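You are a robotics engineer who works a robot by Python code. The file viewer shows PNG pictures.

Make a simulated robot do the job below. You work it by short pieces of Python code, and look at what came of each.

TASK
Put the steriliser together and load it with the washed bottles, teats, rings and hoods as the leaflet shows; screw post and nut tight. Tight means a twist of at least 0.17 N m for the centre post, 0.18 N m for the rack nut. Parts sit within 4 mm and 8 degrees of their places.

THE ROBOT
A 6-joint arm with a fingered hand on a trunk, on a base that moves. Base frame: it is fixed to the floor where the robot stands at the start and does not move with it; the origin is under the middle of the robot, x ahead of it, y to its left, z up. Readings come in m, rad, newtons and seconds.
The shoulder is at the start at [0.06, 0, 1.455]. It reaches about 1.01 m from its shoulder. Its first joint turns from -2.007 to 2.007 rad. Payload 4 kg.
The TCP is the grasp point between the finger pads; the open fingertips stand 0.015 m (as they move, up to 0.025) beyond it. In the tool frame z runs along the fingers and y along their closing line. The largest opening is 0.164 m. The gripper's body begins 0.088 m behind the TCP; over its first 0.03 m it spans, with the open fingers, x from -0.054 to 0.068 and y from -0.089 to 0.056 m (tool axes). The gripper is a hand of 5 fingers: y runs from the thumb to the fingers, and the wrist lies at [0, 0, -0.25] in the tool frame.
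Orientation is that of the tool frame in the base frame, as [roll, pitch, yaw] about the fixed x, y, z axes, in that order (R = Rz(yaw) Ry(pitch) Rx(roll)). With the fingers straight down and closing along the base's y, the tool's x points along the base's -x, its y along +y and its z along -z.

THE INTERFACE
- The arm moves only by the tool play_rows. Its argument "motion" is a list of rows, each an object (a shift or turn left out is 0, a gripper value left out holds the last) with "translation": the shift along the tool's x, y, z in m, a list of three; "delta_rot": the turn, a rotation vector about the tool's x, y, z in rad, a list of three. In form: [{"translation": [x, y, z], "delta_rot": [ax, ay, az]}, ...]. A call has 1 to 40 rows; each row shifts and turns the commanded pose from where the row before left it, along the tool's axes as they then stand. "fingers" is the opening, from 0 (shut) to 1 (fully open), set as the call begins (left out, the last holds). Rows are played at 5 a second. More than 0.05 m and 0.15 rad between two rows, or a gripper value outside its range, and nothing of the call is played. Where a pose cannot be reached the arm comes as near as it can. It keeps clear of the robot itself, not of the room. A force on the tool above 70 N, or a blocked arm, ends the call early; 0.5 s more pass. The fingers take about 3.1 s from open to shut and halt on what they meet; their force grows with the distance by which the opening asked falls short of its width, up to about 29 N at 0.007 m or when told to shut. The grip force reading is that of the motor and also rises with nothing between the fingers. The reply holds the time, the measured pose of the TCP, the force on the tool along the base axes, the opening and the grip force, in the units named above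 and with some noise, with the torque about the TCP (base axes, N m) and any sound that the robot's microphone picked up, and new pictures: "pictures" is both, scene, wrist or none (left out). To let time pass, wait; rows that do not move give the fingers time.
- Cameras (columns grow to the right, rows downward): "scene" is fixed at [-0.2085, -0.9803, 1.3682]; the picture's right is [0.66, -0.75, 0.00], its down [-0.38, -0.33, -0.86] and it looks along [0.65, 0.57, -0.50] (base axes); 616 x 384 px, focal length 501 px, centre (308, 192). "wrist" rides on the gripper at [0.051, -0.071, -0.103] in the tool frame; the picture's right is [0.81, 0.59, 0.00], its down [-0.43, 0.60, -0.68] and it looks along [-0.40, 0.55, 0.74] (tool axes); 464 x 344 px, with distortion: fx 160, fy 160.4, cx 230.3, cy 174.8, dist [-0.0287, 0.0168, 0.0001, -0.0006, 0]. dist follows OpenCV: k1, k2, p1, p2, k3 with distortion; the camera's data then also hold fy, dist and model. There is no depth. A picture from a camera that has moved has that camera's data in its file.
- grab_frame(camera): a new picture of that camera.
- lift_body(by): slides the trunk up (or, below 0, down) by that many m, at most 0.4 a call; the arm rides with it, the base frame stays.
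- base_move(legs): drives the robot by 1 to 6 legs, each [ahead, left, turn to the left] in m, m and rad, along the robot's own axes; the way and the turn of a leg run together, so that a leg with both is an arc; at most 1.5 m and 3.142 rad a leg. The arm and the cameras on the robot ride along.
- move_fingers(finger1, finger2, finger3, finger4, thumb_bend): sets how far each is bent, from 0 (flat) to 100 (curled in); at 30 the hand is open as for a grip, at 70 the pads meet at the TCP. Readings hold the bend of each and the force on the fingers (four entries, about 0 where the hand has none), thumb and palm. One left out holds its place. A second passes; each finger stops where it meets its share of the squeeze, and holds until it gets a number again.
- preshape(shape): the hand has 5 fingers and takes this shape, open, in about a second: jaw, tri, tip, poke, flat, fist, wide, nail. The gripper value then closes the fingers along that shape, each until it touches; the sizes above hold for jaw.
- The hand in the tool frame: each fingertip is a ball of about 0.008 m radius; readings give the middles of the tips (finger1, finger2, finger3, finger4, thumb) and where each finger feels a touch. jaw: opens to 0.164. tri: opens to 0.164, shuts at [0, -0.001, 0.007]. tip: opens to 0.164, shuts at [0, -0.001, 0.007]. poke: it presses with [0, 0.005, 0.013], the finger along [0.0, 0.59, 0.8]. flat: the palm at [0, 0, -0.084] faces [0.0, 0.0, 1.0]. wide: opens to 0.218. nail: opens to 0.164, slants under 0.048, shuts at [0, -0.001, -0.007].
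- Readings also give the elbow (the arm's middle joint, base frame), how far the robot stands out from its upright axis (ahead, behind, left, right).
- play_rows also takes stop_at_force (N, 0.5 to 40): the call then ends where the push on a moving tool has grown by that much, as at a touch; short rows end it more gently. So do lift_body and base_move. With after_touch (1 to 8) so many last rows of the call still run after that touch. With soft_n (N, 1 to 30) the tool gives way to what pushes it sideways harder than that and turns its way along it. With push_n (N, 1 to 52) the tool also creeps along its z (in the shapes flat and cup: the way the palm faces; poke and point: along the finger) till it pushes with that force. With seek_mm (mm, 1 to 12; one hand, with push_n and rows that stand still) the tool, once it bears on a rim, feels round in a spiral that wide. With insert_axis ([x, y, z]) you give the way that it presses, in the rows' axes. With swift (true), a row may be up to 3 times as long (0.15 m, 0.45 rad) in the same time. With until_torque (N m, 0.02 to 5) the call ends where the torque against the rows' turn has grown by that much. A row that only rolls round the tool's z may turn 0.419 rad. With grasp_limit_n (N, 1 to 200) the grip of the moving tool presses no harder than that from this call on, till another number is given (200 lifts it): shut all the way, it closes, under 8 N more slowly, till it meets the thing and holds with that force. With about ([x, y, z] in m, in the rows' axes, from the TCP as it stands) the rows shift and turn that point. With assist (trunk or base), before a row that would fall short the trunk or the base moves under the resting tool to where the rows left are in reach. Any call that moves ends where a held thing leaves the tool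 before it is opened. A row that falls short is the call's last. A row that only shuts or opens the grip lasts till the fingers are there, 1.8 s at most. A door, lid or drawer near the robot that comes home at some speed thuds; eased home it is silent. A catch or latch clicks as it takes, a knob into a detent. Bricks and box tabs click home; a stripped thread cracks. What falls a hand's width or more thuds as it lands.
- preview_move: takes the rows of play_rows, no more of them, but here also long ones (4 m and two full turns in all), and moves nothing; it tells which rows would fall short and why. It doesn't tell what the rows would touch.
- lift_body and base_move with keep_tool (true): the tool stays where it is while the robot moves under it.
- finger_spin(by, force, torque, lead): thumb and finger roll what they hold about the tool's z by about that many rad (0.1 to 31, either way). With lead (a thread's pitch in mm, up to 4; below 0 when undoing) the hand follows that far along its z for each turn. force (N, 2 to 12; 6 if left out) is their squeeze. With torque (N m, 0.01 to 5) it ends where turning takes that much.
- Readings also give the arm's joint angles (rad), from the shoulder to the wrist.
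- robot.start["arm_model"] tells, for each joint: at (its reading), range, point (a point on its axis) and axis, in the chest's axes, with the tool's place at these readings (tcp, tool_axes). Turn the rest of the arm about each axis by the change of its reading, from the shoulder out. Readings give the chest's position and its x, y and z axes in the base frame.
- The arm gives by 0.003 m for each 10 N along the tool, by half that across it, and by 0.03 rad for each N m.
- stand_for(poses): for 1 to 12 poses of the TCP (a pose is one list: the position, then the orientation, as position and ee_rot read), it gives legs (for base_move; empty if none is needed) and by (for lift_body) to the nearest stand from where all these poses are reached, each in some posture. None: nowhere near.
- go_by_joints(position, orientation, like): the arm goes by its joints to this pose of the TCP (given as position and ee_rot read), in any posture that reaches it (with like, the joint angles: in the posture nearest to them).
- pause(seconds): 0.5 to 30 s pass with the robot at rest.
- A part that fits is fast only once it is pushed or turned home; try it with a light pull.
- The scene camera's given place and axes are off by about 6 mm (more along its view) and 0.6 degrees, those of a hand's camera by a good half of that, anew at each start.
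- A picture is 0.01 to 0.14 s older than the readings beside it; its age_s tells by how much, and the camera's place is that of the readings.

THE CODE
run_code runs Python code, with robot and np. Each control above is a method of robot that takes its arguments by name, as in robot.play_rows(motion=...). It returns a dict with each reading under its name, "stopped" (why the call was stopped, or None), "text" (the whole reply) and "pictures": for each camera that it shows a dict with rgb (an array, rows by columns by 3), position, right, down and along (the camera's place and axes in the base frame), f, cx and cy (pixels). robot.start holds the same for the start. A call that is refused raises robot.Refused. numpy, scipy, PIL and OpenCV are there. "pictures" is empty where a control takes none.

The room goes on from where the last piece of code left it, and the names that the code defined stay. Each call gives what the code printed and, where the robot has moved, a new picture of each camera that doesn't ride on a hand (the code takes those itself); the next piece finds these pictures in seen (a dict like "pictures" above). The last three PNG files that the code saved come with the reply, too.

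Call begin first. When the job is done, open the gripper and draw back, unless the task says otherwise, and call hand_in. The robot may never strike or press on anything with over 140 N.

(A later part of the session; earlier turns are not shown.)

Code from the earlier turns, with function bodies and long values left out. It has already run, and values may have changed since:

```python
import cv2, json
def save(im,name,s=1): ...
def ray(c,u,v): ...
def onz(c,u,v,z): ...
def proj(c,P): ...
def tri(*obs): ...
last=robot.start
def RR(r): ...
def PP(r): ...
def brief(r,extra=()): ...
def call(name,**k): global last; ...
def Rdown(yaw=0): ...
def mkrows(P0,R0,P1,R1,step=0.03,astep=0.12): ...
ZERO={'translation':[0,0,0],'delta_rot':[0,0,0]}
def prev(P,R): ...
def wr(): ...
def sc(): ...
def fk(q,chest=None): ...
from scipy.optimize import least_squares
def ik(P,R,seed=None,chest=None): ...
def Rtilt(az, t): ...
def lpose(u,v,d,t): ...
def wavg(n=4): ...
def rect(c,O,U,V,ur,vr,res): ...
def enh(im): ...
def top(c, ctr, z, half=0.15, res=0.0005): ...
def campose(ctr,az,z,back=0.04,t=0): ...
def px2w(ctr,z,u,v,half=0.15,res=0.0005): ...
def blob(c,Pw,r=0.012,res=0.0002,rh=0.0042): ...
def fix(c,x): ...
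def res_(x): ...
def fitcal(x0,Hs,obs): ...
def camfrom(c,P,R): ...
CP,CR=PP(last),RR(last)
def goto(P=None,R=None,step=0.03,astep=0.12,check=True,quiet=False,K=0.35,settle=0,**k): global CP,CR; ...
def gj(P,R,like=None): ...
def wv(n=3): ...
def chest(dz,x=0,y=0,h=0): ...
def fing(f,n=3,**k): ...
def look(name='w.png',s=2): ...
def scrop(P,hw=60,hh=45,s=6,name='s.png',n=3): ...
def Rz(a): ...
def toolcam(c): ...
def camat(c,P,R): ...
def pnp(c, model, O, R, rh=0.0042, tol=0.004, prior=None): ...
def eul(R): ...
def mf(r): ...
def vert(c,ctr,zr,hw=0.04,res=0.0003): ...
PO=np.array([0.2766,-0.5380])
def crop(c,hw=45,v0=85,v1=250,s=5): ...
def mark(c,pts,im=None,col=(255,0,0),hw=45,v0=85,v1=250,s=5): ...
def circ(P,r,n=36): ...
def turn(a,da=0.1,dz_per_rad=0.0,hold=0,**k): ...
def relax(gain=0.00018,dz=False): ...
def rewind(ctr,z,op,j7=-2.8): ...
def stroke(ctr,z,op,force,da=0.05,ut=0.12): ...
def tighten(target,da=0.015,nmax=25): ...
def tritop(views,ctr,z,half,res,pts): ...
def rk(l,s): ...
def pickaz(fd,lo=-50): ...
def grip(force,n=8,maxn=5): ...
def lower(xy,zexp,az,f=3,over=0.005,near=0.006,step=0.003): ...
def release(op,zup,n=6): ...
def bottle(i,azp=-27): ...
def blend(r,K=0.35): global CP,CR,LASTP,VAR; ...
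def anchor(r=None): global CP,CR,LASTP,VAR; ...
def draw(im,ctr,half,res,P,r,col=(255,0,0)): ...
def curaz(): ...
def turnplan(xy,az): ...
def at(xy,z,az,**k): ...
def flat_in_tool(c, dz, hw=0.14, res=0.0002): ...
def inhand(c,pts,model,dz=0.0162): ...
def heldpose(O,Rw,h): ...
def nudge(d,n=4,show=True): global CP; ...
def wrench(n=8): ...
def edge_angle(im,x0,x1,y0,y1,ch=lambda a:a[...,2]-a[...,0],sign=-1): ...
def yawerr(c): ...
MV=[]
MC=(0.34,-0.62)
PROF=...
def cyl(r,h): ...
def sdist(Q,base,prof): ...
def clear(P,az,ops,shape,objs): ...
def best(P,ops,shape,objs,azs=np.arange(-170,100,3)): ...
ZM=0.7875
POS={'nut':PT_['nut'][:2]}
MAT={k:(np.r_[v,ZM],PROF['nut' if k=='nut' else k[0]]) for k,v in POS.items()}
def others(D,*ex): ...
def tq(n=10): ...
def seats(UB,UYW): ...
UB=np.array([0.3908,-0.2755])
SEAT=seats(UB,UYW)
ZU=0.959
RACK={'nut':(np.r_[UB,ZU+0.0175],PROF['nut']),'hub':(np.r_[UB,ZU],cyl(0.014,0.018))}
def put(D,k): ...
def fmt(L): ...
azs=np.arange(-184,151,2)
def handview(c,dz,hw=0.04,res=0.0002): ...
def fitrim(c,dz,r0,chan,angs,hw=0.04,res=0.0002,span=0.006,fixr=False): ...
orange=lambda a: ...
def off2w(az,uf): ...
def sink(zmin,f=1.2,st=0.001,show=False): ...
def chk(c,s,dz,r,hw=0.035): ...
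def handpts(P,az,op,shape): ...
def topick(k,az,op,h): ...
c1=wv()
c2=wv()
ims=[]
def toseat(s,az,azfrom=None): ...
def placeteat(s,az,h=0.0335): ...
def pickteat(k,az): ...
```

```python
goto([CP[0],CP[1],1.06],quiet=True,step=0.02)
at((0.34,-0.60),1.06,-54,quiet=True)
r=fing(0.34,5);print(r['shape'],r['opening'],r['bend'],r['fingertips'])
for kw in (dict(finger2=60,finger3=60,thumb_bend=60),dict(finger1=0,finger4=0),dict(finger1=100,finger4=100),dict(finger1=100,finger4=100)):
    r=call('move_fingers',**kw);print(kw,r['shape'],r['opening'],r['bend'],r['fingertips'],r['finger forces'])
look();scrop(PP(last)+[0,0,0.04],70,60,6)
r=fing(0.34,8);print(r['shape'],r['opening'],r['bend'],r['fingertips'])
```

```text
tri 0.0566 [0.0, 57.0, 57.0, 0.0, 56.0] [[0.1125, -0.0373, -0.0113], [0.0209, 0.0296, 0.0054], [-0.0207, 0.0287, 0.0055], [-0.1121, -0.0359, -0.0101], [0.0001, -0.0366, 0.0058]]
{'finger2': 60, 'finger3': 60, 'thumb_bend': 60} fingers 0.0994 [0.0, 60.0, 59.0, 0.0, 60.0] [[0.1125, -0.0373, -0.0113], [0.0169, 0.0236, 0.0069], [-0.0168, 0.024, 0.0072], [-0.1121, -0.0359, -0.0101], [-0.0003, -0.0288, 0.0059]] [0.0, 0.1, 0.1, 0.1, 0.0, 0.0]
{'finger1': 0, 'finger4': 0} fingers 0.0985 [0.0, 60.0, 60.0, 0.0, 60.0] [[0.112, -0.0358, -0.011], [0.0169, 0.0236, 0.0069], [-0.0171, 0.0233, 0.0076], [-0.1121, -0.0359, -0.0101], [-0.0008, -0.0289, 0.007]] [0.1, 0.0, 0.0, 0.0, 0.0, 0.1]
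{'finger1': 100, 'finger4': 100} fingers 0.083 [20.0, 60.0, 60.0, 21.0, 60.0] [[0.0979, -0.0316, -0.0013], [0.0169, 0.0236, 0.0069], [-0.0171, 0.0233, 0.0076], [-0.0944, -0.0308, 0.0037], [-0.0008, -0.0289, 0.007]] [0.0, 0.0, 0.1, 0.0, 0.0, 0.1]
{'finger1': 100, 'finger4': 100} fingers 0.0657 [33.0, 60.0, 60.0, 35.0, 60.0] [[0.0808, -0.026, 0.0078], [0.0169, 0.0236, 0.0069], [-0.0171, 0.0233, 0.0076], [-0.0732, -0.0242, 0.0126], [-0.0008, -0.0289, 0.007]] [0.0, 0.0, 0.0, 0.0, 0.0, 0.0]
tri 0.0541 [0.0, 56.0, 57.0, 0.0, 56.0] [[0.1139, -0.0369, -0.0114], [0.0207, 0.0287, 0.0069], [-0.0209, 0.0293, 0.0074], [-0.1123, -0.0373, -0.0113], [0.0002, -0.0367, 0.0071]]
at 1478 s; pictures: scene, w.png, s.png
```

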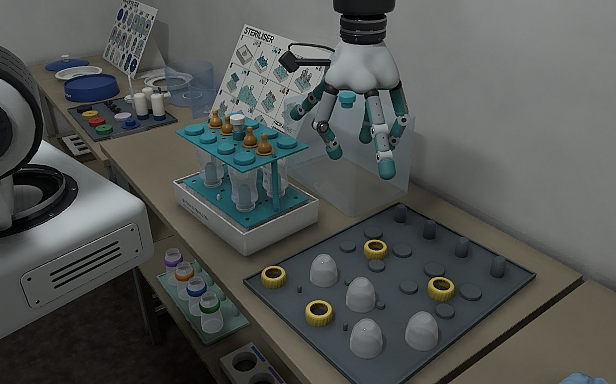

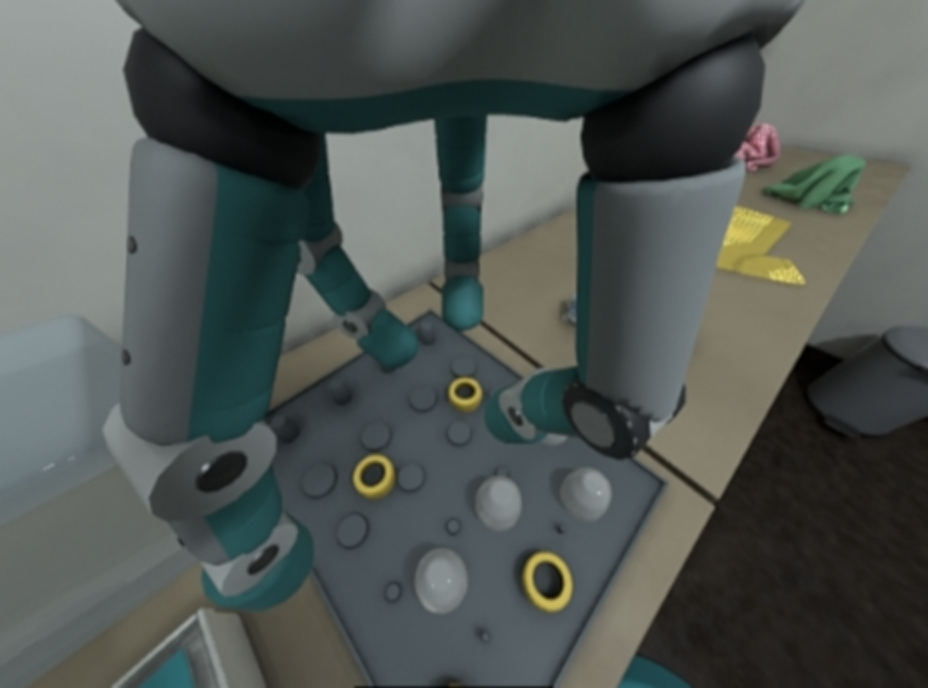

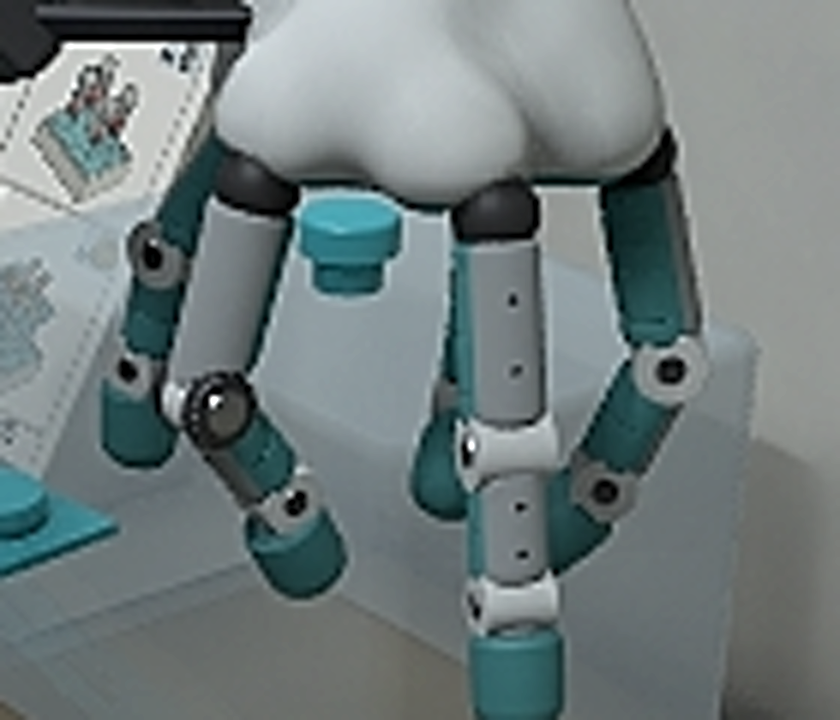

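```python
yellow=lambda a:((a[...,0]+a[...,1])/2-a[...,2])/(a.sum(2)+30)*(a[...,0]>0.7*a[...,1])
def grip3(b=66,force=12):
    call('play_rows',motion=[ZERO],grasp_limit_n=force)
    for i in range(4):
        r=call('move_fingers',finger2=b,finger3=b,thumb_bend=b)
        if r['finger forces'][4]>5: break
    brief(r,['bend','finger forces']);return r
fing(0.34,2,grasp_limit_n=12)
k='R1';az=-54
c0=topick(k,az,0.34,0.0205)
grip3()
c1=wv()
r=goto(CP+[0,0,0.025],step=0.003,stop_at_force=4,settle=2);print(r['bend'],r['finger forces'],r['fingertips'])
c2=wv();ims=[]
for c in (c0,c1,c2):
    im=np.ascontiguousarray(np.clip(handview(c,0.0022)*1.4,0,255).astype(np.uint8));cv2.circle(im,(200,200),75,(255,0,0),1);cv2.circle(im,(200,200),105,(255,0,0),1);ims.append(im)
save(np.hstack(ims),'w.png',1.4);scrop(np.r_[POS[k],0.83],45,35,11);
```

```text
t 1488.0 stop stopped in row 22: the force on the tool changed by as much as was asked; the commanded pose now lies on the row's line, as far along as the tool got pos [0.4496, -0.5768, 0.8091] rot [3.14, 0.004, 1.259] F [-0.4, -0.7, 1.3] T [0.01, 0.05, 0.03] op 0.055 gf 0.1
time: 1488.0
position: [0.4496, -0.5768, 0.8091]
ee_rot: [3.14, 0.004, 1.259]
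wrist_force: [-0.4, -0.7, 1.3]
mean force: [0.89, -0.28, 2.28]
wrist_torque: [0.01, 0.05, 0.03]
opening: 0.055
finger_force: 0.1
shape: tri
bend: [0.0, 56.0, 56.0, 0.0, 56.0]
finger forces: [0.0, 0.0, 0.3, 0.0, 0.1, 0.0]
fingertips: [[0.1139, -0.0369, -0.0114], [0.0207, 0.0287, 0.0069], [-0.0209, 0.0293, 0.0074], [-0.1123, -0.0373, -0.0113], [0.0002, -0.0367, 0.0071]]
joint angles: [0.251, 0.894, 0.0, 1.703, -0.007, 0.541, 0.061]
elbow: [0.2125, -0.5127, 1.3863]
joints allow a turn about the tool's z of: [2.967, -2.967]
trunk travel left (down, up): [-0.723, 0.267]
robot x, y, heading: [-0.1376, -0.4396, -0.003]
stands out: [0.661, 0.335, 0.309, 0.308]
chest position: [-0.1346, -0.4383, 1.1938]
chest axes: [[1.0, -0.0047, -0.0018], [0.0047, 1.0, -0.0003], [0.0018, 0.0002, 1.0]]
stopped in row 22: the force on the tool changed by as much as was asked; the commanded pose now lies on the row's line, as far along as the tool got
Traceback (most recent call last):
  File "code89", line 11, in <module>
    c0=topick(k,az,0.34,0.0205)
  File "code84", line 8, in topick
    at(POS[k],ZM+h,az,step=0.003,stop_at_force=2.5,settle=2);print(last['finger forces'])
    ~~^^^^^^^^^^^^^^^^^^^^^^^^^^^^^^^^^^^^^^^^^^^^^^^^^^^^^^
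  File "code52", line 19, in at
    return goto([xy[0],xy[1],z],Rtilt(az,0),**k)
  File "code17", line 24, in goto
    print(r['text']); raise RuntimeError(f'goto off {e:.4f} {ea:.3f}')
                      ^^^^^^^^^^^^^^^^^^^^^^^^^^^^^^^^^^^^^^^^^^^^^^^^
RuntimeError: goto off 0.0024 0.005
at 1488 s; pictures: scene
```

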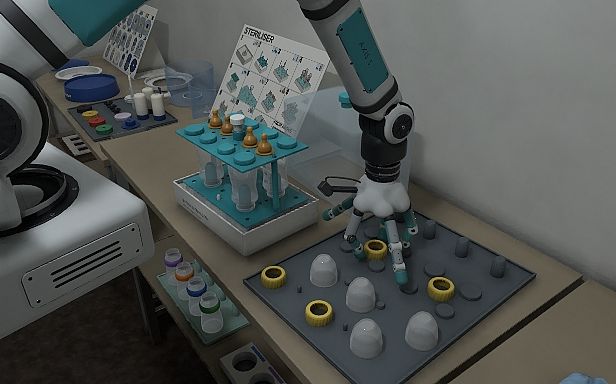

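```python
goto(CP+[0,0,0.03],step=0.005,quiet=True)
BO={'h1':{0:(322,49),1:(316,52),2:(316,60),5:(332,55),6:(326,57)},'h2':{0:(467,69),1:(459,79),2:(457,86),5:(475,76),6:(473,81)},'h3':{0:(612,91),4:(613,103),5:(618,99)},
'r0':{0:(157,156),4:(158,168),7:(155,171)},'r1':{0:(301,179),1:(295,186),4:(303,190),7:(301,193)},'r2':{0:(446,202),4:(447,213),5:(455,211),6:(452,215)},'r3':{0:(590,225),4:(591,236),5:(599,233)},
't0':{0:(136,289),1:(128,298),4:(138,300)},'t1':{0:(280,311),1:(272,322),4:(282,323),7:(279,328)},'t2':{0:(425,333),4:(426,346),5:(434,343),6:(430,350)},'p1':{2:(395,502),3:(401,502),6:(406,501)}}
for kk,v in BO.items():
    P,e=tritop(MV,MC,0.80,0.17,0.0005,v);print(kk,P,max(e));MAT[kk]=(np.r_[P[:2],ZM],cyl({'h':0.0185,'r':0.0155,'t':0.0075,'p':0.003}[kk[0]],0.007 if kk[0]!='p' else 0.011))
MAT['h0']=(2*MAT['h1'][0]-MAT['h2'][0],cyl(0.0185,0.007));MAT['p0']=(np.r_[PO,ZM],cyl(0.003,0.011));MAT['t3']=(2*MAT['t2'][0]-MAT['t1'][0],cyl(0.0075,0.007))
M=dict(MAT)
for kk in ('R1','R2','R3','R4'):
    del M[kk];print(kk,fmt(best(np.r_[POS[kk],ZM+0.0205],(0.044,0.055),'tri',M,azs)))
```

```text
h1 [ 0.4868 -0.6104  0.7932] 0.0015
h2 [ 0.4758 -0.6851  0.7913] 0.0014
h3 [ 0.4639 -0.7599  0.7921] 0.0008
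r0 [ 0.4305 -0.5242  0.7913] 0.0004
r1 [ 0.4188 -0.5998  0.7924] 0.0006
r2 [ 0.4065 -0.6745  0.7918] 0.0012
r3 [ 0.3946 -0.7493  0.7913] 0.0007
t0 [ 0.3615 -0.5136  0.7915] 0.0004
t1 [ 0.3494 -0.5884  0.7908] 0.0008
t2 [ 0.3375 -0.6633  0.7904] 0.0009
p1 [ 0.2592 -0.6505  0.793 ] 0.0007
R1 [(-74, 2.8, 'H2'), (70, 2.8, 'H2'), (-176, 2.3, 'r1'), (52, 0.9, 'r0'), (-92, 0.8, 'h1')]
R2 [(-78, 2.0, 'h3'), (66, 2.0, 'h3'), (28, 0.5, 'h2'), (-168, 0.3, 'h2'), (-24, 0.3, 'h2')]
R3 [(-6, 15.2, 'R4'), (138, 15.2, 'R4'), (8, 13.5, 'H2'), (-100, 12.0, 'p0'), (-130, 11.3, 'H1')]
R4 [(18, 20.0, 'H1'), (-184, 14.0, 'H2'), (-52, 11.9, 'H2'), (150, 11.1, 'H2'), (-128, 10.5, 'p1')]
at 1490 s; pictures: scene
```

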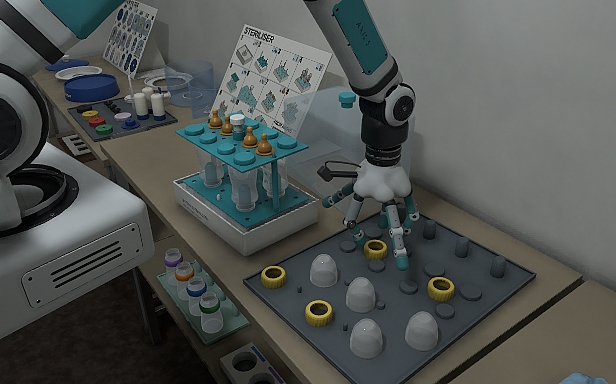

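```python
k='R1'
print([(a,round(clear(np.r_[POS[k],ZM+0.0205],a,(0.044,0.053),'tri',others(MAT,k))[0]*1000,1)) for a in range(-78,-64,2)])
az=-73
goto(CP+[0,0,0.025],quiet=True);fing(0.325,3)
at(POS[k],0.865,az,quiet=True,settle=2)
at(POS[k],0.83,az,step=0.003,stop_at_force=2.5,settle=2,quiet=True)
at(POS[k],ZM+0.0205,az,step=0.002,stop_at_force=2.5,settle=2);print(last['finger forces'])
c0=wv()
grip3()
c1=wv()
r=goto(CP+[0,0,0.025],step=0.003,stop_at_force=4,settle=2);print(r['bend'],r['finger forces'],r['fingertips'])
c2=wv();ims=[]
for c in (c0,c1,c2):
    im=np.ascontiguousarray(np.clip(handview(c,0.0022)*1.4,0,255).astype(np.uint8));cv2.circle(im,(200,200),75,(255,0,0),1);cv2.circle(im,(200,200),105,(255,0,0),1);ims.append(im)
save(np.hstack(ims),'w.png',1.4);scrop(np.r_[POS[k],0.83],45,35,11);
```

```text
[(-78, -2.5), (-76, -0.1), (-74, 2.8), (-72, 2.8), (-70, 2.0), (-68, 1.3), (-66, 0.6)]
t 1498.1 stop None pos [0.4504, -0.5746, 0.8078] rot [3.139, -0.001, 0.926] F [0.0, 0.1, 0.4] T [-0.03, -0.02, -0.01] op 0.0535 gf 0.1
[0.1, 0.0, 0.0, 0.1, 0.1, 0.1]
t 1499.7 stop None pos [0.4506, -0.5735, 0.8092] rot [3.138, -0.001, 0.926] F [0.2, 0.6, 3.5] T [-0.03, -0.03, 0.0] op 0.101 gf 6.7 bend:[0.0, 58.0, 57.0, 0.0, 65.0] finger forces:[0.0, 2.8, 3.5, 0.1, 6.8, 0.1]
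t 1502.0 stop None pos [0.4491, -0.574, 0.8322] rot [3.139, -0.001, 0.926] F [-0.6, 0.0, -0.9] T [0.01, 0.03, -0.02] op 0.1014 gf 7.7
[0.0, 57.0, 56.0, 0.0, 65.0] [0.1, 3.4, 4.5, 0.1, 7.9, 0.1] [[0.1139, -0.0369, -0.0114], [0.0187, 0.0263, 0.0116], [-0.0192, 0.0275, 0.0101], [-0.1123, -0.0373, -0.0113], [0.0003, -0.0193, 0.0071]]
at 1502 s; pictures: scene, w.png, s.png
```

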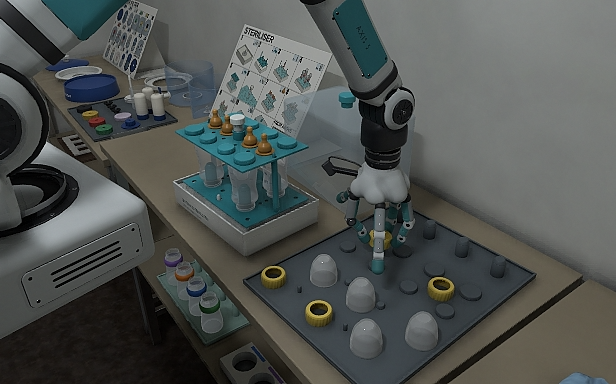

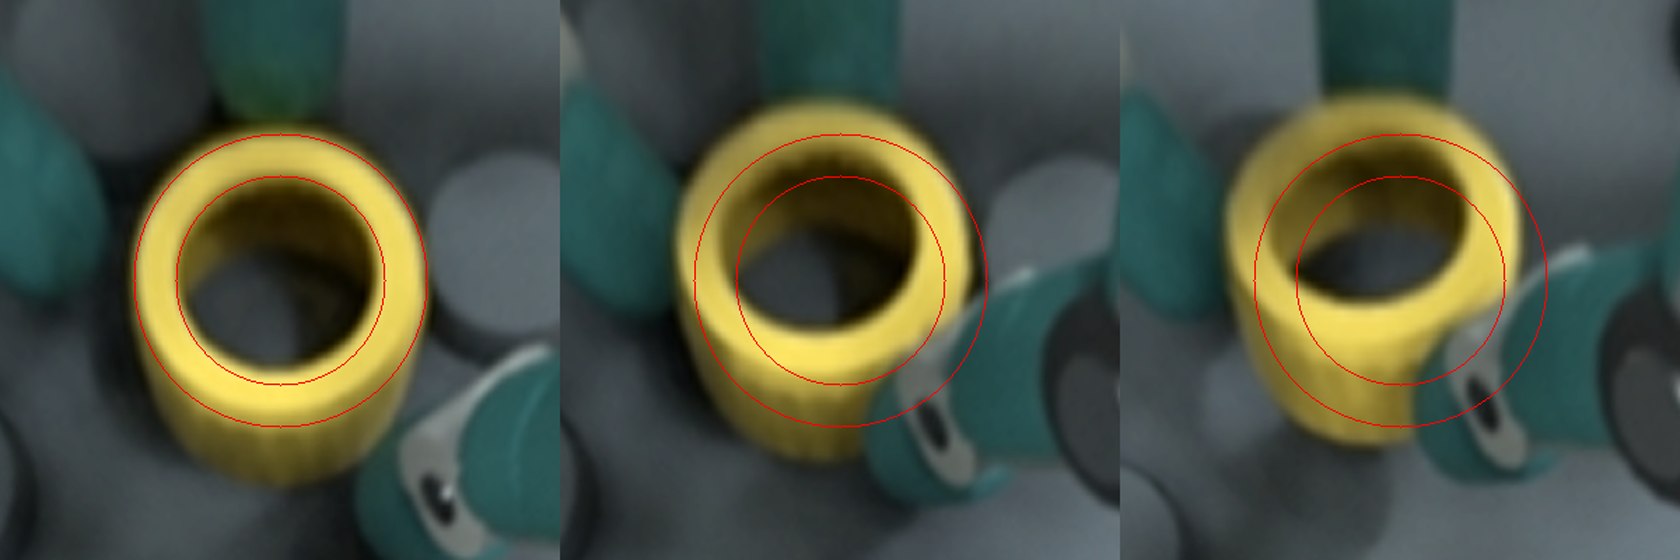

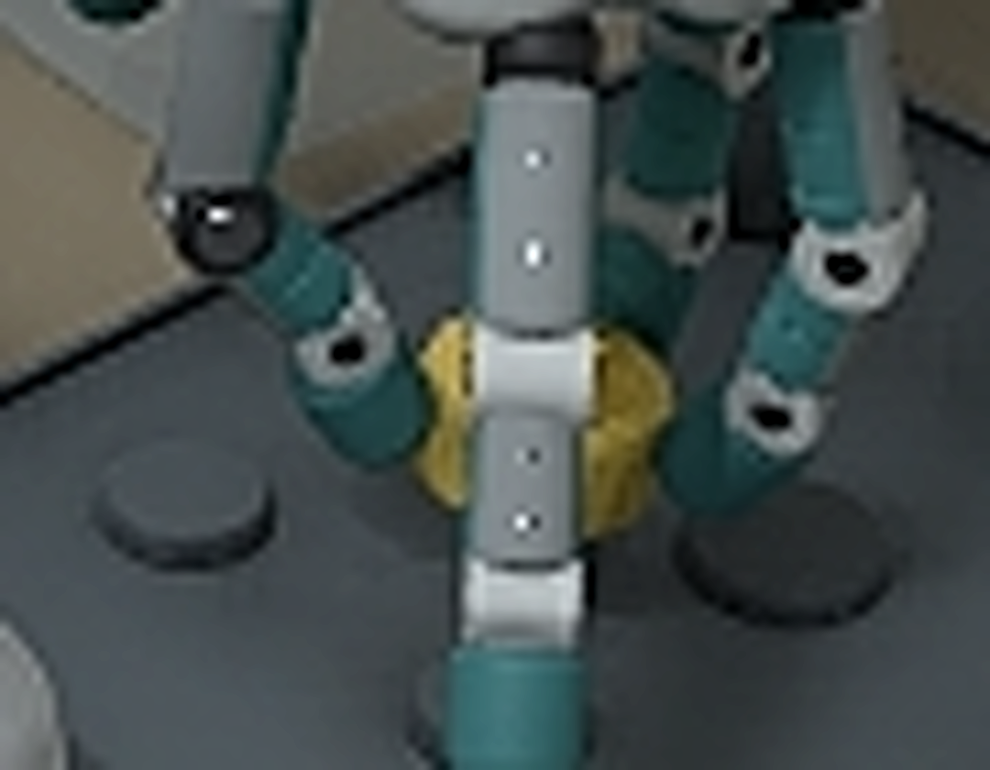

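```python
goto(CP+[0,0,-0.014],step=0.003,stop_at_force=2.5,quiet=True)
sink(0.806,f=0.8)
r=fing(0.335,8);brief(r,['bend','finger forces'])
goto([CP[0],CP[1],0.83],step=0.003,stop_at_force=2.5,settle=2,quiet=True)
c=wv()
im=top(c,POS[k],0.8058,0.04,0.0002);im=draw(np.clip(im*1.4,0,255).astype(np.uint8),POS[k],0.04,0.0002,POS[k],0.0145);save(im,'w.png',2)
M=dict(MAT)
for kk in ('R1','R2','R3','R4'):
    del M[kk];print(kk,fmt(best(np.r_[POS[kk],ZM+0.0205],(0.044,0.053),'sag',M,azs)),fmt(best(np.r_[POS[kk],ZM+0.022],(0.044,0.053),'sag',M,azs))[:3])
```

```text
sunk [0.451, -0.5744, 0.81] [ 0.4495 -0.5746  0.809 ] dF [-0.82  0.    1.41] [0.0, 3.0, 4.5, 0.0, 8.3, 0.1]
t 1516.5 stop None pos [0.451, -0.5744, 0.8096] rot [3.139, -0.001, 0.926] F [0.1, 0.6, 0.3] T [0.01, -0.01, -0.01] op 0.0545 gf 0.0 bend:[0.0, 57.0, 57.0, 0.0, 56.0] finger forces:[0.0, 0.0, 0.0, 0.1, 0.1, 0.0]
R1 [(-72, 2.8, 'h1'), (72, 2.8, 'h1'), (-176, 2.2, 'r1'), (52, 1.1, 'H2'), (-92, 1.1, 'h1')] [(-72, 3.8, 'h1'), (72, 3.8, 'h1'), (-176, 3.3, 'r1')]
R2 [(-78, 2.3, 'h3'), (66, 2.3, 'h3'), (28, 1.1, 'h2'), (-168, 0.8, 'h2'), (-24, 0.8, 'h2')] [(-78, 3.2, 'H3'), (66, 3.2, 'H3'), (28, 2.3, 'h2')]
R3 [(-4, 14.4, 'R4'), (140, 14.4, 'R4'), (-100, 12.4, 'p0'), (-130, 12.0, 'H1'), (-58, 12.0, 'H1')] [(-4, 14.7, 'R4'), (140, 14.7, 'R4'), (-100, 13.1, 'p0')]
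R4 [(16, 19.3, 'H3'), (-52, 12.2, 'H2'), (150, 8.0, 'H4'), (-144, 3.1, 'p1'), (72, 3.1, 'p1')] [(16, 19.5, 'H2'), (-52, 12.7, 'H2'), (150, 8.2, 'H4')]
at 1519 s; pictures: scene, w.png
```

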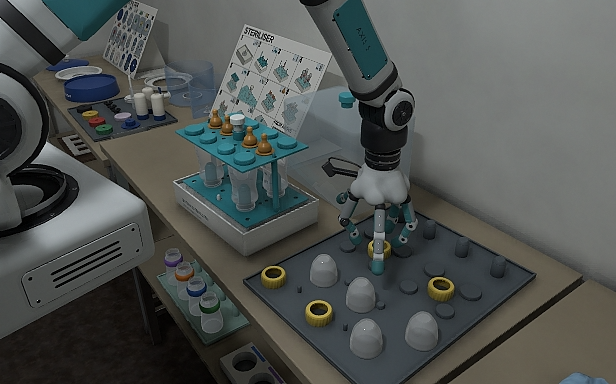

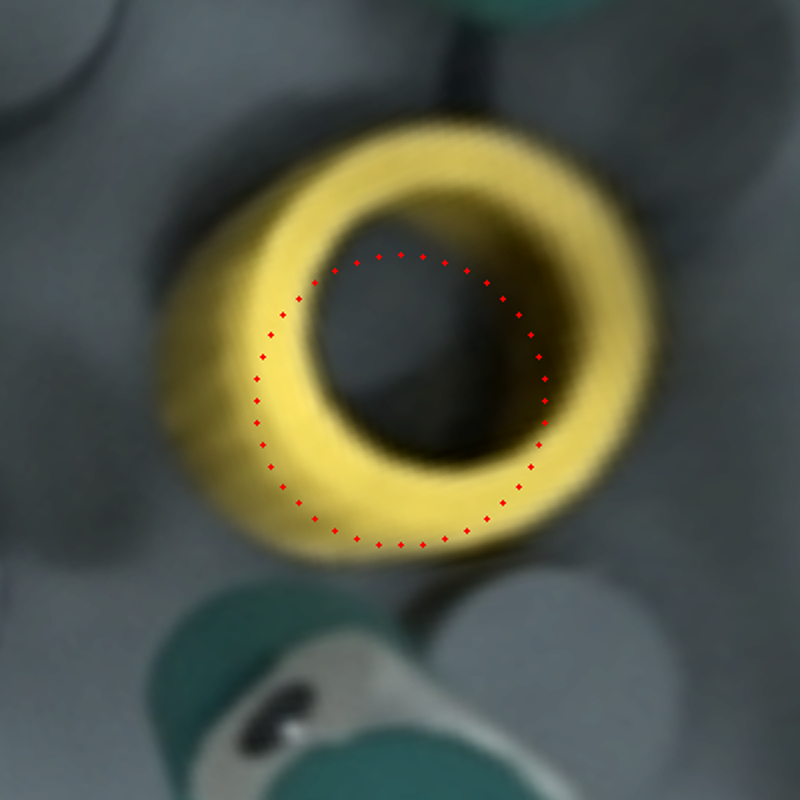

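```python
def ringpos(c,xy,z=0.8068):
    im=top(c,xy,z,0.035,0.0002).astype(np.float32);g=cv2.GaussianBlur((im[...,0]+im[...,1])/2-im[...,2],(0,0),1.5);ctr_=np.zeros(2)
    for it in range(4):
        pts=[]
        for a in np.radians(np.arange(0,360,6)):
            rr=np.arange(0.008,0.018,0.0001);q=ctr_+rr[:,None]*np.array([np.cos(a),np.sin(a)])
            v=cv2.remap(g,((0.035-q[:,1])/0.0002).astype(np.float32)[None],((0.035-q[:,0])/0.0002).astype(np.float32)[None],cv2.INTER_LINEAR)[0]
            pts.append(q[np.argmax(np.gradient(v))])
        pts=np.array(pts);o=least_squares(lambda x:np.linalg.norm(pts-x[:2],axis=1)-x[2],np.r_[ctr_,0.014],loss='cauchy',f_scale=0.0004,x_scale=0.001);ctr_=o.x[:2]
    return np.array(xy)+ctr_,o.x[2]
print(ringpos(c0,POS['R1']),POS['R1'])
xy,rr=ringpos(c,POS['R1']+[0.007,-0.004]);print(xy,rr);POS['R1']=xy
L=best(np.r_[xy,ZM+0.0205],(0.044,0.053),'sag',others(MAT,'R1'),azs);print(fmt(L))
print([(a,round(clear(np.r_[xy,ZM+0.0205],a,(0.044,0.053),'sag',others(MAT,'R1'))[0]*1000,1)) for a in range(-84,-60,2)])
```

```text
(array([ 0.4506, -0.5749]), np.float64(0.013772568498493717)) [ 0.4496 -0.5747]
[ 0.4566 -0.5782] 0.013667881767746567
[(-184, 3.1, 'h0'), (36, 2.3, 'h0'), (52, 1.7, 'h0'), (-80, 1.1, 'h1'), (64, 1.1, 'h1')]
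[(-84, -0.5), (-82, 0.6), (-80, 1.1), (-78, 0.4), (-76, -0.2), (-74, -0.7), (-72, -0.9), (-70, -1.0), (-68, -1.0), (-66, -1.0), (-64, -1.0), (-62, -1.0)]
at 1519 s; pictures: none, as the robot has not moved
```

```python
def ringinhand(c,dz=0.0015):
    # pose of the ring's top opening and its foot in hand axes
    im=handview(c,dz).astype(np.float32);g=cv2.GaussianBlur((im[...,0]+im[...,1])/2-im[...,2],(0,0),1.5);ctr_=np.zeros(2)
    for it in range(4):
        pts=[]
        for a in np.radians(np.arange(0,360,6)):
            rr=np.arange(0.008,0.018,0.0001);q=ctr_+rr[:,None]*np.array([np.cos(a),np.sin(a)])
            v=cv2.remap(g,((0.04+q[:,0])/0.0002).astype(np.float32)[None],((0.04-q[:,1])/0.0002).astype(np.float32)[None],cv2.INTER_LINEAR)[0]
            pts.append(q[np.argmax(np.gradient(v))])
        pts=np.array(pts);o=least_squares(lambda x:np.linalg.norm(pts-x[:2],axis=1)-x[2],np.r_[ctr_,0.014],loss='cauchy',f_scale=0.0004,x_scale=0.001);ctr_=o.x[:2]
    ok=np.abs(o.fun)<0.0015
    el=cv2.fitEllipse((pts[ok]*1000).astype(np.float32))
    im=np.ascontiguousarray(np.clip(im*1.4,0,255).astype(np.uint8));cv2.circle(im,(200,200),68,(255,0,0),1);cv2.circle(im,(200,200),105,(255,0,0),1)
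    print('ring',o.x*1000,'ellipse',np.round(el[1],1),round(el[2]));return o.x,im
def pickring(k,az,first=False):
    if first:
        goto([CP[0],CP[1],0.875],quiet=True,step=0.01);fing(0.325,3)
        at(POS[k],0.875,az,quiet=True,settle=2)
    else:
        goto([CP[0],CP[1],1.06],quiet=True,step=0.02)
        at((0.34,-0.58),1.06,az,quiet=True);fing(0.325,3)
        at(POS[k],0.92,az,quiet=True,settle=1)
        at(POS[k],0.865,az,quiet=True,step=0.012,settle=2)
    at(POS[k],0.83,az,step=0.003,stop_at_force=2.5,settle=2,quiet=True)
    at(POS[k],ZM+0.0205,az,step=0.002,stop_at_force=2.5,settle=2);print(last['finger forces'])
    a=ringinhand(wv())
    r=grip(10);print(r['bend']);assert 0.036<r['opening']<0.047
    b=ringinhand(wv())
    r=goto(CP+[0,0,0.03],step=0.003,stop_at_force=3,settle=2)
    c_=ringinhand(wv())
    goto([CP[0],CP[1],0.90],step=0.01,quiet=True)
    for i in range(4):
        r=call('move_fingers',finger1=0,finger4=0);print(r['bend'],r['finger forces'])
        if max(r['bend'][0],r['bend'][3])<2: break
    d=ringinhand(wv());MAT.pop(k,None)
    save(np.hstack([x[1] for x in (a,b,c_,d)]),'w.png');scrop(PP(last),45,35,11)
pickring('R1',-183,True)
```

```text
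t 1531.0 stop None pos [0.4574, -0.5784, 0.8081] rot [-3.139, -0.001, -0.994] F [0.2, -0.6, -0.2] T [0.0, 0.01, 0.0] op 0.053 gf 0.1
[0.0, 0.0, 0.0, 0.0, 0.1, 0.0]
ring [-2.395   1.548  13.8246] ellipse [27.2 28.2] 88
t 1533.6 stop None pos [0.4575, -0.5784, 0.8081] rot [-3.139, -0.001, -0.994] F [0.3, 0.0, 0.0] T [-0.03, -0.05, 0.02] op 0.039 gf 10.1 finger forces:[0.0, 5.6, 5.1, 0.0, 9.0, 0.0]
[17.0, 61.0, 61.0, 26.0, 60.0]
ring [-0.8568 -0.0855 14.2194] ellipse [28.2 28.8] 18
t 1536.4 stop None pos [0.4565, -0.5797, 0.8379] rot [-3.139, -0.001, -0.994] F [0.6, 0.2, -0.8] T [0.03, 0.03, 0.04] op 0.0385 gf 10.4
ring [-0.6793 -0.6535 13.7399] ellipse [27.1 28.3] 46
[17.0, 61.0, 61.0, 17.0, 60.0] [0.0, 5.5, 4.9, 0.1, 9.2, 0.0]
[12.0, 61.0, 61.0, 10.0, 60.0] [0.0, 5.5, 5.0, 0.1, 9.1, 0.0]
[3.0, 61.0, 61.0, 0.0, 60.0] [0.0, 5.4, 5.0, 0.1, 9.1, 0.1]
[3.0, 61.0, 61.0, 9.0, 60.0] [0.0, 5.4, 5.0, 0.0, 9.3, 0.0]
ring [-0.6444 -0.4056 13.9976] ellipse [28.2 28.4] 47
at 1542 s; pictures: scene, w.png, s.png
```

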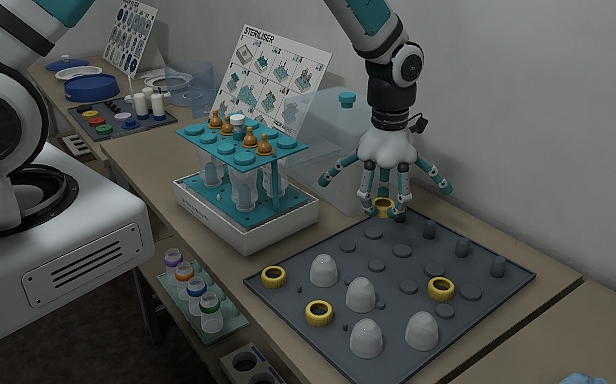

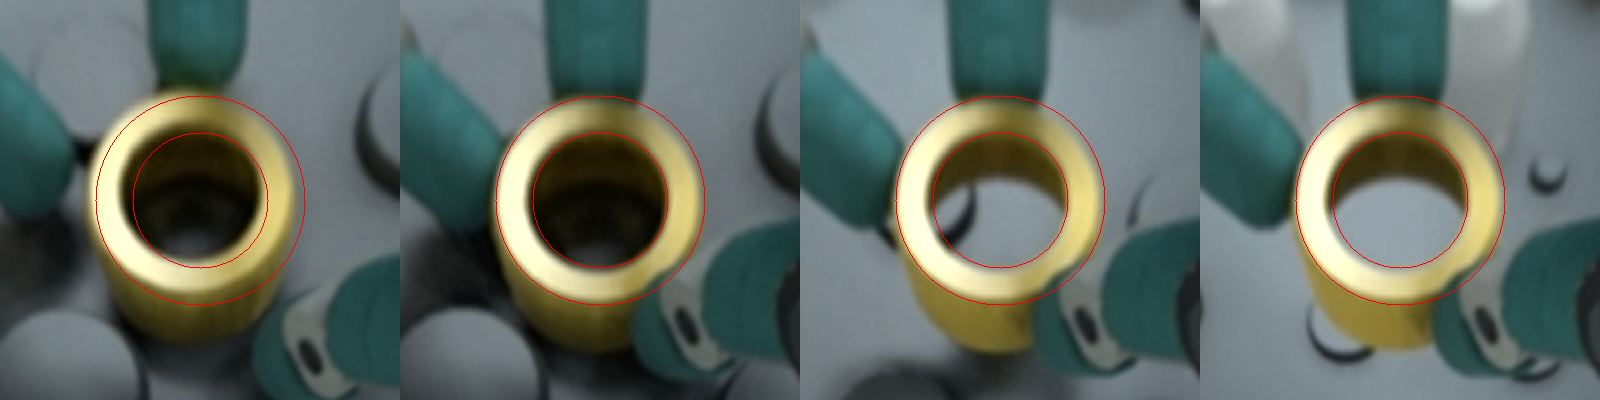

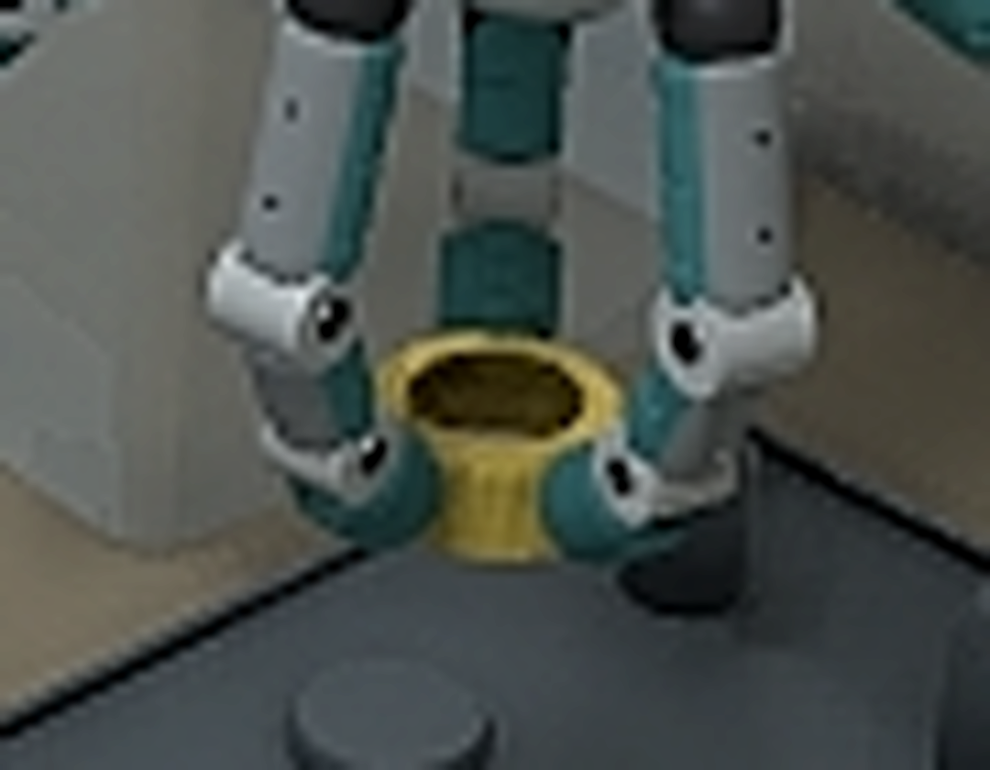

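```python
print(last['fingertips'])
PROF['R']=[(0,0),(0.0213,0),(0.0213,0.017),(0.019,0.0195),(0,0.0195)]
D=dict(RACK)
for s in (('R',1,-1),('R',-1,-1),('R',1,1),('R',-1,1)):
    for sh in ('tri','sag'): print(s,sh,fmt(best(np.r_[SEAT[s],ZU+0.021],(0.041,0.049),sh,others(D,s),azs))[:3])
    put(D,s)
def placering(s,az,h=0.0198):
    toseat(s,az)
    x,im=ringinhand(wv());o=x[:2]-[-0.0004,0];assert np.linalg.norm(o)<0.004
    print(last['fingertips'])
    xy=SEAT[s]-off2w(az,o)
    at(xy,1.03,az,quiet=True,step=0.005,settle=2)
    at(xy,ZU+h+0.013,az,step=0.002,settle=2,stop_at_force=2.5);at(xy,ZU+h+0.011,az,settle=1,quiet=True)
    r=sink(ZU+h+0.001,f=1.0)
    ok=CP[2]<ZU+h+0.0025
    if ok:
        r=fing(0.30,6);print(r['opening'],r['finger forces'],r['bend'])
        goto([CP[0],CP[1],1.025],step=0.003,stop_at_force=2.5,settle=2,quiet=True);put(RACK,s)
    c=wv();print('placed off',(ringpos(c,SEAT[s],ZU+0.0187)[0]-SEAT[s])*1000)
    save(np.hstack([im[:350,:400],chk(c,s,0.0187,0.0138)[:350]]),'w.png',2);scrop(np.r_[UB,0.98],75,45,8)
    return ok
print(placering(('R',1,-1),-93))
```

```text
[[0.1103, -0.0361, -0.0107], [0.0163, 0.0224, 0.0076], [-0.0158, 0.0215, 0.0065], [-0.1103, -0.0359, -0.0096], [0.0003, -0.0272, 0.0057]]
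('R', 1, -1) tri [(-80, 7.6, ('Ti', 1)), (50, 6.7, ('H', 1, -1)), (-180, -0.9, ('Ti', 1))]
('R', 1, -1) sag [(-98, 5.5, ('H', 1, -1)), (46, 5.5, ('H', 1, -1)), (-76, 2.2, 'nut')]
('R', -1, -1) tri [(-14, 3.9, ('R', 1, -1)), (-152, 0.5, ('H', -1, -1)), (-116, 0.1, ('H', -1, -1))]
('R', -1, -1) sag [(-10, 2.0, ('R', 1, -1)), (-152, 0.5, ('H', -1, -1)), (-50, -0.6, ('Ti', -1))]
('R', 1, 1) tri [(-170, 6.6, ('R', -1, -1)), (46, 6.6, ('R', -1, -1)), (-184, 4.5, ('R', -1, -1))]
('R', 1, 1) sag [(-170, 2.2, ('R', -1, -1)), (46, 2.2, ('R', -1, -1)), (-86, -0.6, ('Ti', 1))]
('R', -1, 1) tri [(108, 3.7, ('R', 1, 1)), (-114, 0.6, ('H', -1, 1)), (-150, 0.0, ('H', -1, 1))]
('R', -1, 1) sag [(-108, -0.7, ('Ti', 1)), (108, -0.7, ('Ti', 1)), (-72, -0.9, ('Ti', -1))]
ring [-0.6789 -0.1338 14.2362] ellipse [28.2 28.7] 159
[[0.1103, -0.0361, -0.0107], [0.0163, 0.0224, 0.0076], [-0.0167, 0.022, 0.006], [-0.1099, -0.0358, -0.0105], [0.0003, -0.0272, 0.0057]]
t 1558.3 stop None pos [0.4457, -0.2505, 0.9929] rot [-3.139, 0.0, 0.58] F [-0.1, -1.0, -0.4] T [-0.03, -0.02, -0.03] op 0.0977 gf 9.6
sunk [0.4454, -0.2507, 0.9787] [ 0.4451 -0.2501  0.9789] dF [0.32 0.02 0.09] [0.0, 5.7, 4.8, 0.0, 8.9, 0.0]
0.0481 [0.1, 0.0, 0.1, 0.0, 0.1, 0.0] [0.0, 58.0, 58.0, 0.0, 58.0]
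placed off [-0.2106  0.3476]
True
at 1576 s; pictures: scene, w.png, s.png
```

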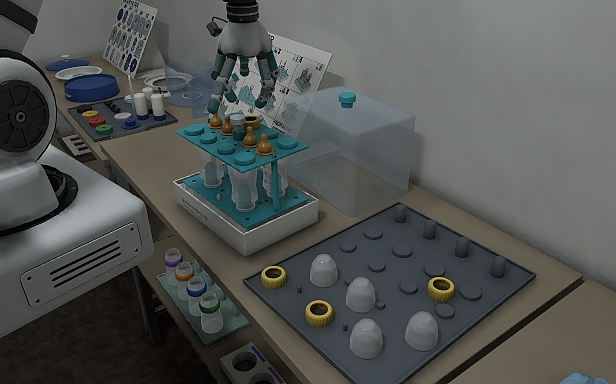

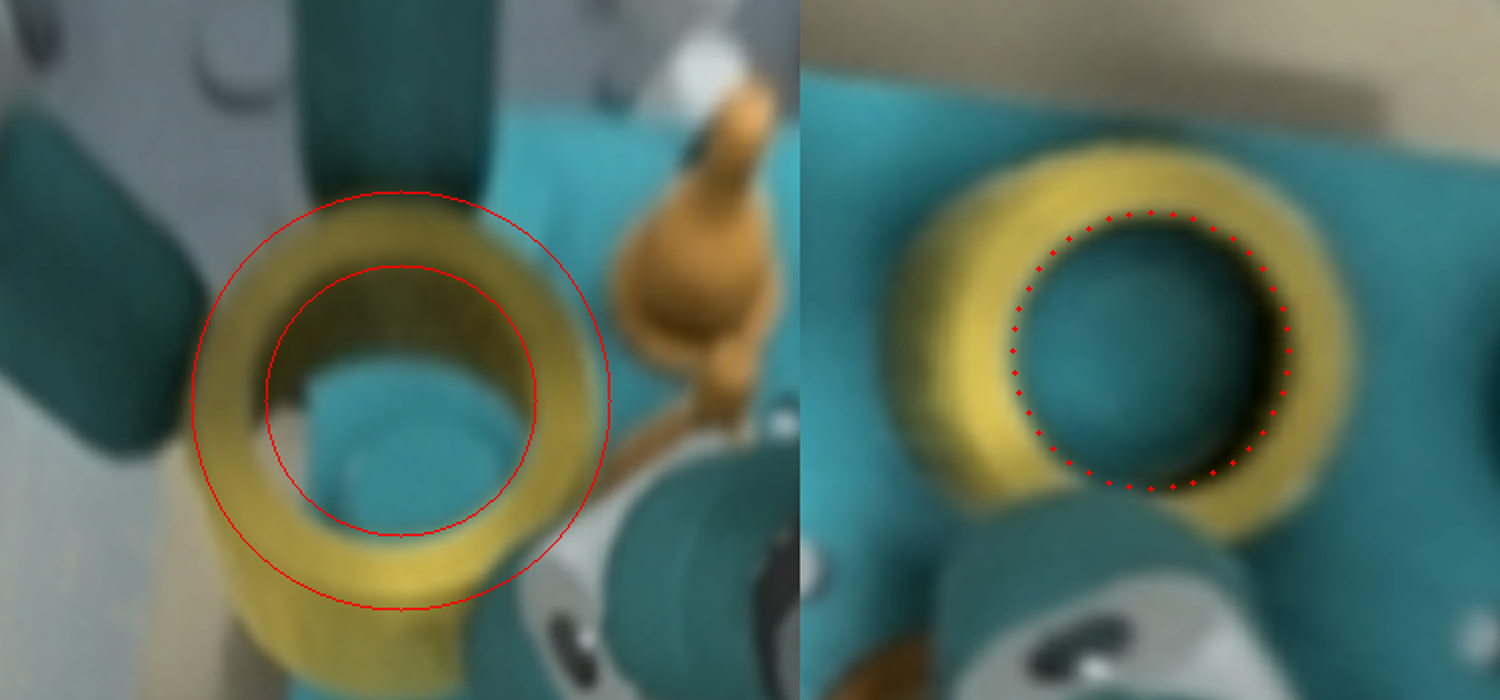

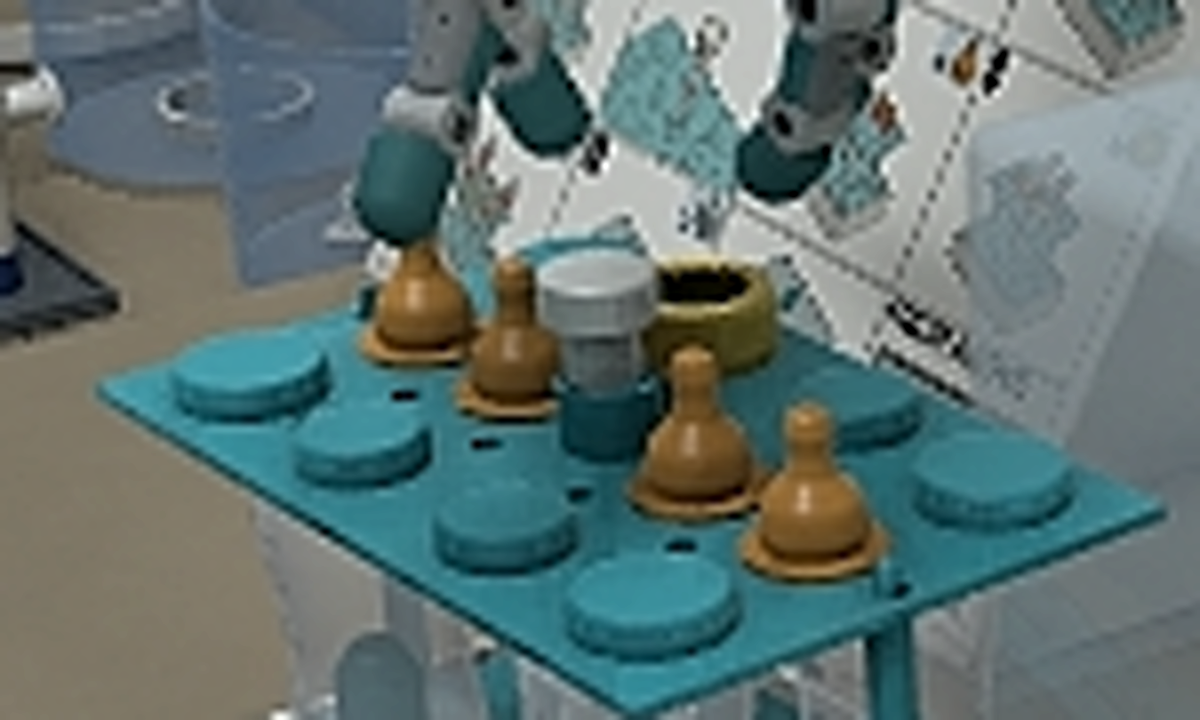

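```python
print([(a,round(clear(np.r_[POS['R2'],ZM+0.0205],a,(0.042,0.053),'sag',others(MAT,'R2'))[0]*1000,1)) for a in list(range(-84,-72,2))+list(range(60,72,2))])
pickring('R2',-78)
```

```text
[(-84, -7.0), (-82, -3.8), (-80, -0.4), (-78, 2.3), (-76, 1.5), (-74, 0.8), (60, -7.0), (62, -3.8), (64, -0.4), (66, 2.3), (68, 1.5), (70, 0.8)]
t 1591.2 stop None pos [0.4316, -0.7201, 0.8079] rot [3.14, -0.001, 0.836] F [-0.1, 0.4, -0.7] T [-0.01, -0.01, 0.03] op 0.0524 gf 0.0
[0.1, 0.0, 0.0, 0.0, 0.0, 0.0]
ring [-1.4564  0.5049 13.7408] ellipse [27. 28.] 113
t 1593.8 stop None pos [0.4315, -0.7201, 0.8079] rot [3.14, -0.001, 0.836] F [-0.6, 0.2, 0.1] T [-0.01, -0.01, -0.01] op 0.0391 gf 10.0 finger forces:[0.0, 5.7, 5.3, 0.1, 8.8, 0.0]
[17.0, 61.0, 61.0, 27.0, 60.0]
ring [-1.083  -0.5081 13.9281] ellipse [27.3 28.4] 120
t 1596.6 stop None pos [0.4304, -0.7208, 0.8378] rot [3.14, -0.001, 0.836] F [0.1, 0.3, 0.2] T [-0.04, 0.0, -0.03] op 0.0391 gf 9.9
ring [-0.4592 -0.6714 13.9046] ellipse [27.  28.7] 134
[18.0, 61.0, 61.0, 16.0, 60.0] [0.0, 5.6, 5.2, 0.0, 8.8, 0.1]
[20.0, 61.0, 61.0, 8.0, 60.0] [0.1, 5.7, 5.2, 0.0, 8.8, 0.0]
[20.0, 61.0, 61.0, 1.0, 60.0] [0.0, 5.7, 5.2, 0.1, 8.8, 0.0]
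[20.0, 61.0, 61.0, 1.0, 60.0] [0.0, 5.7, 5.2, 0.0, 8.8, 0.1]
ring [-0.7157 -0.4807 14.1174] ellipse [27.8 28.7] 131
at 1602 s; pictures: scene, w.png, s.png
```

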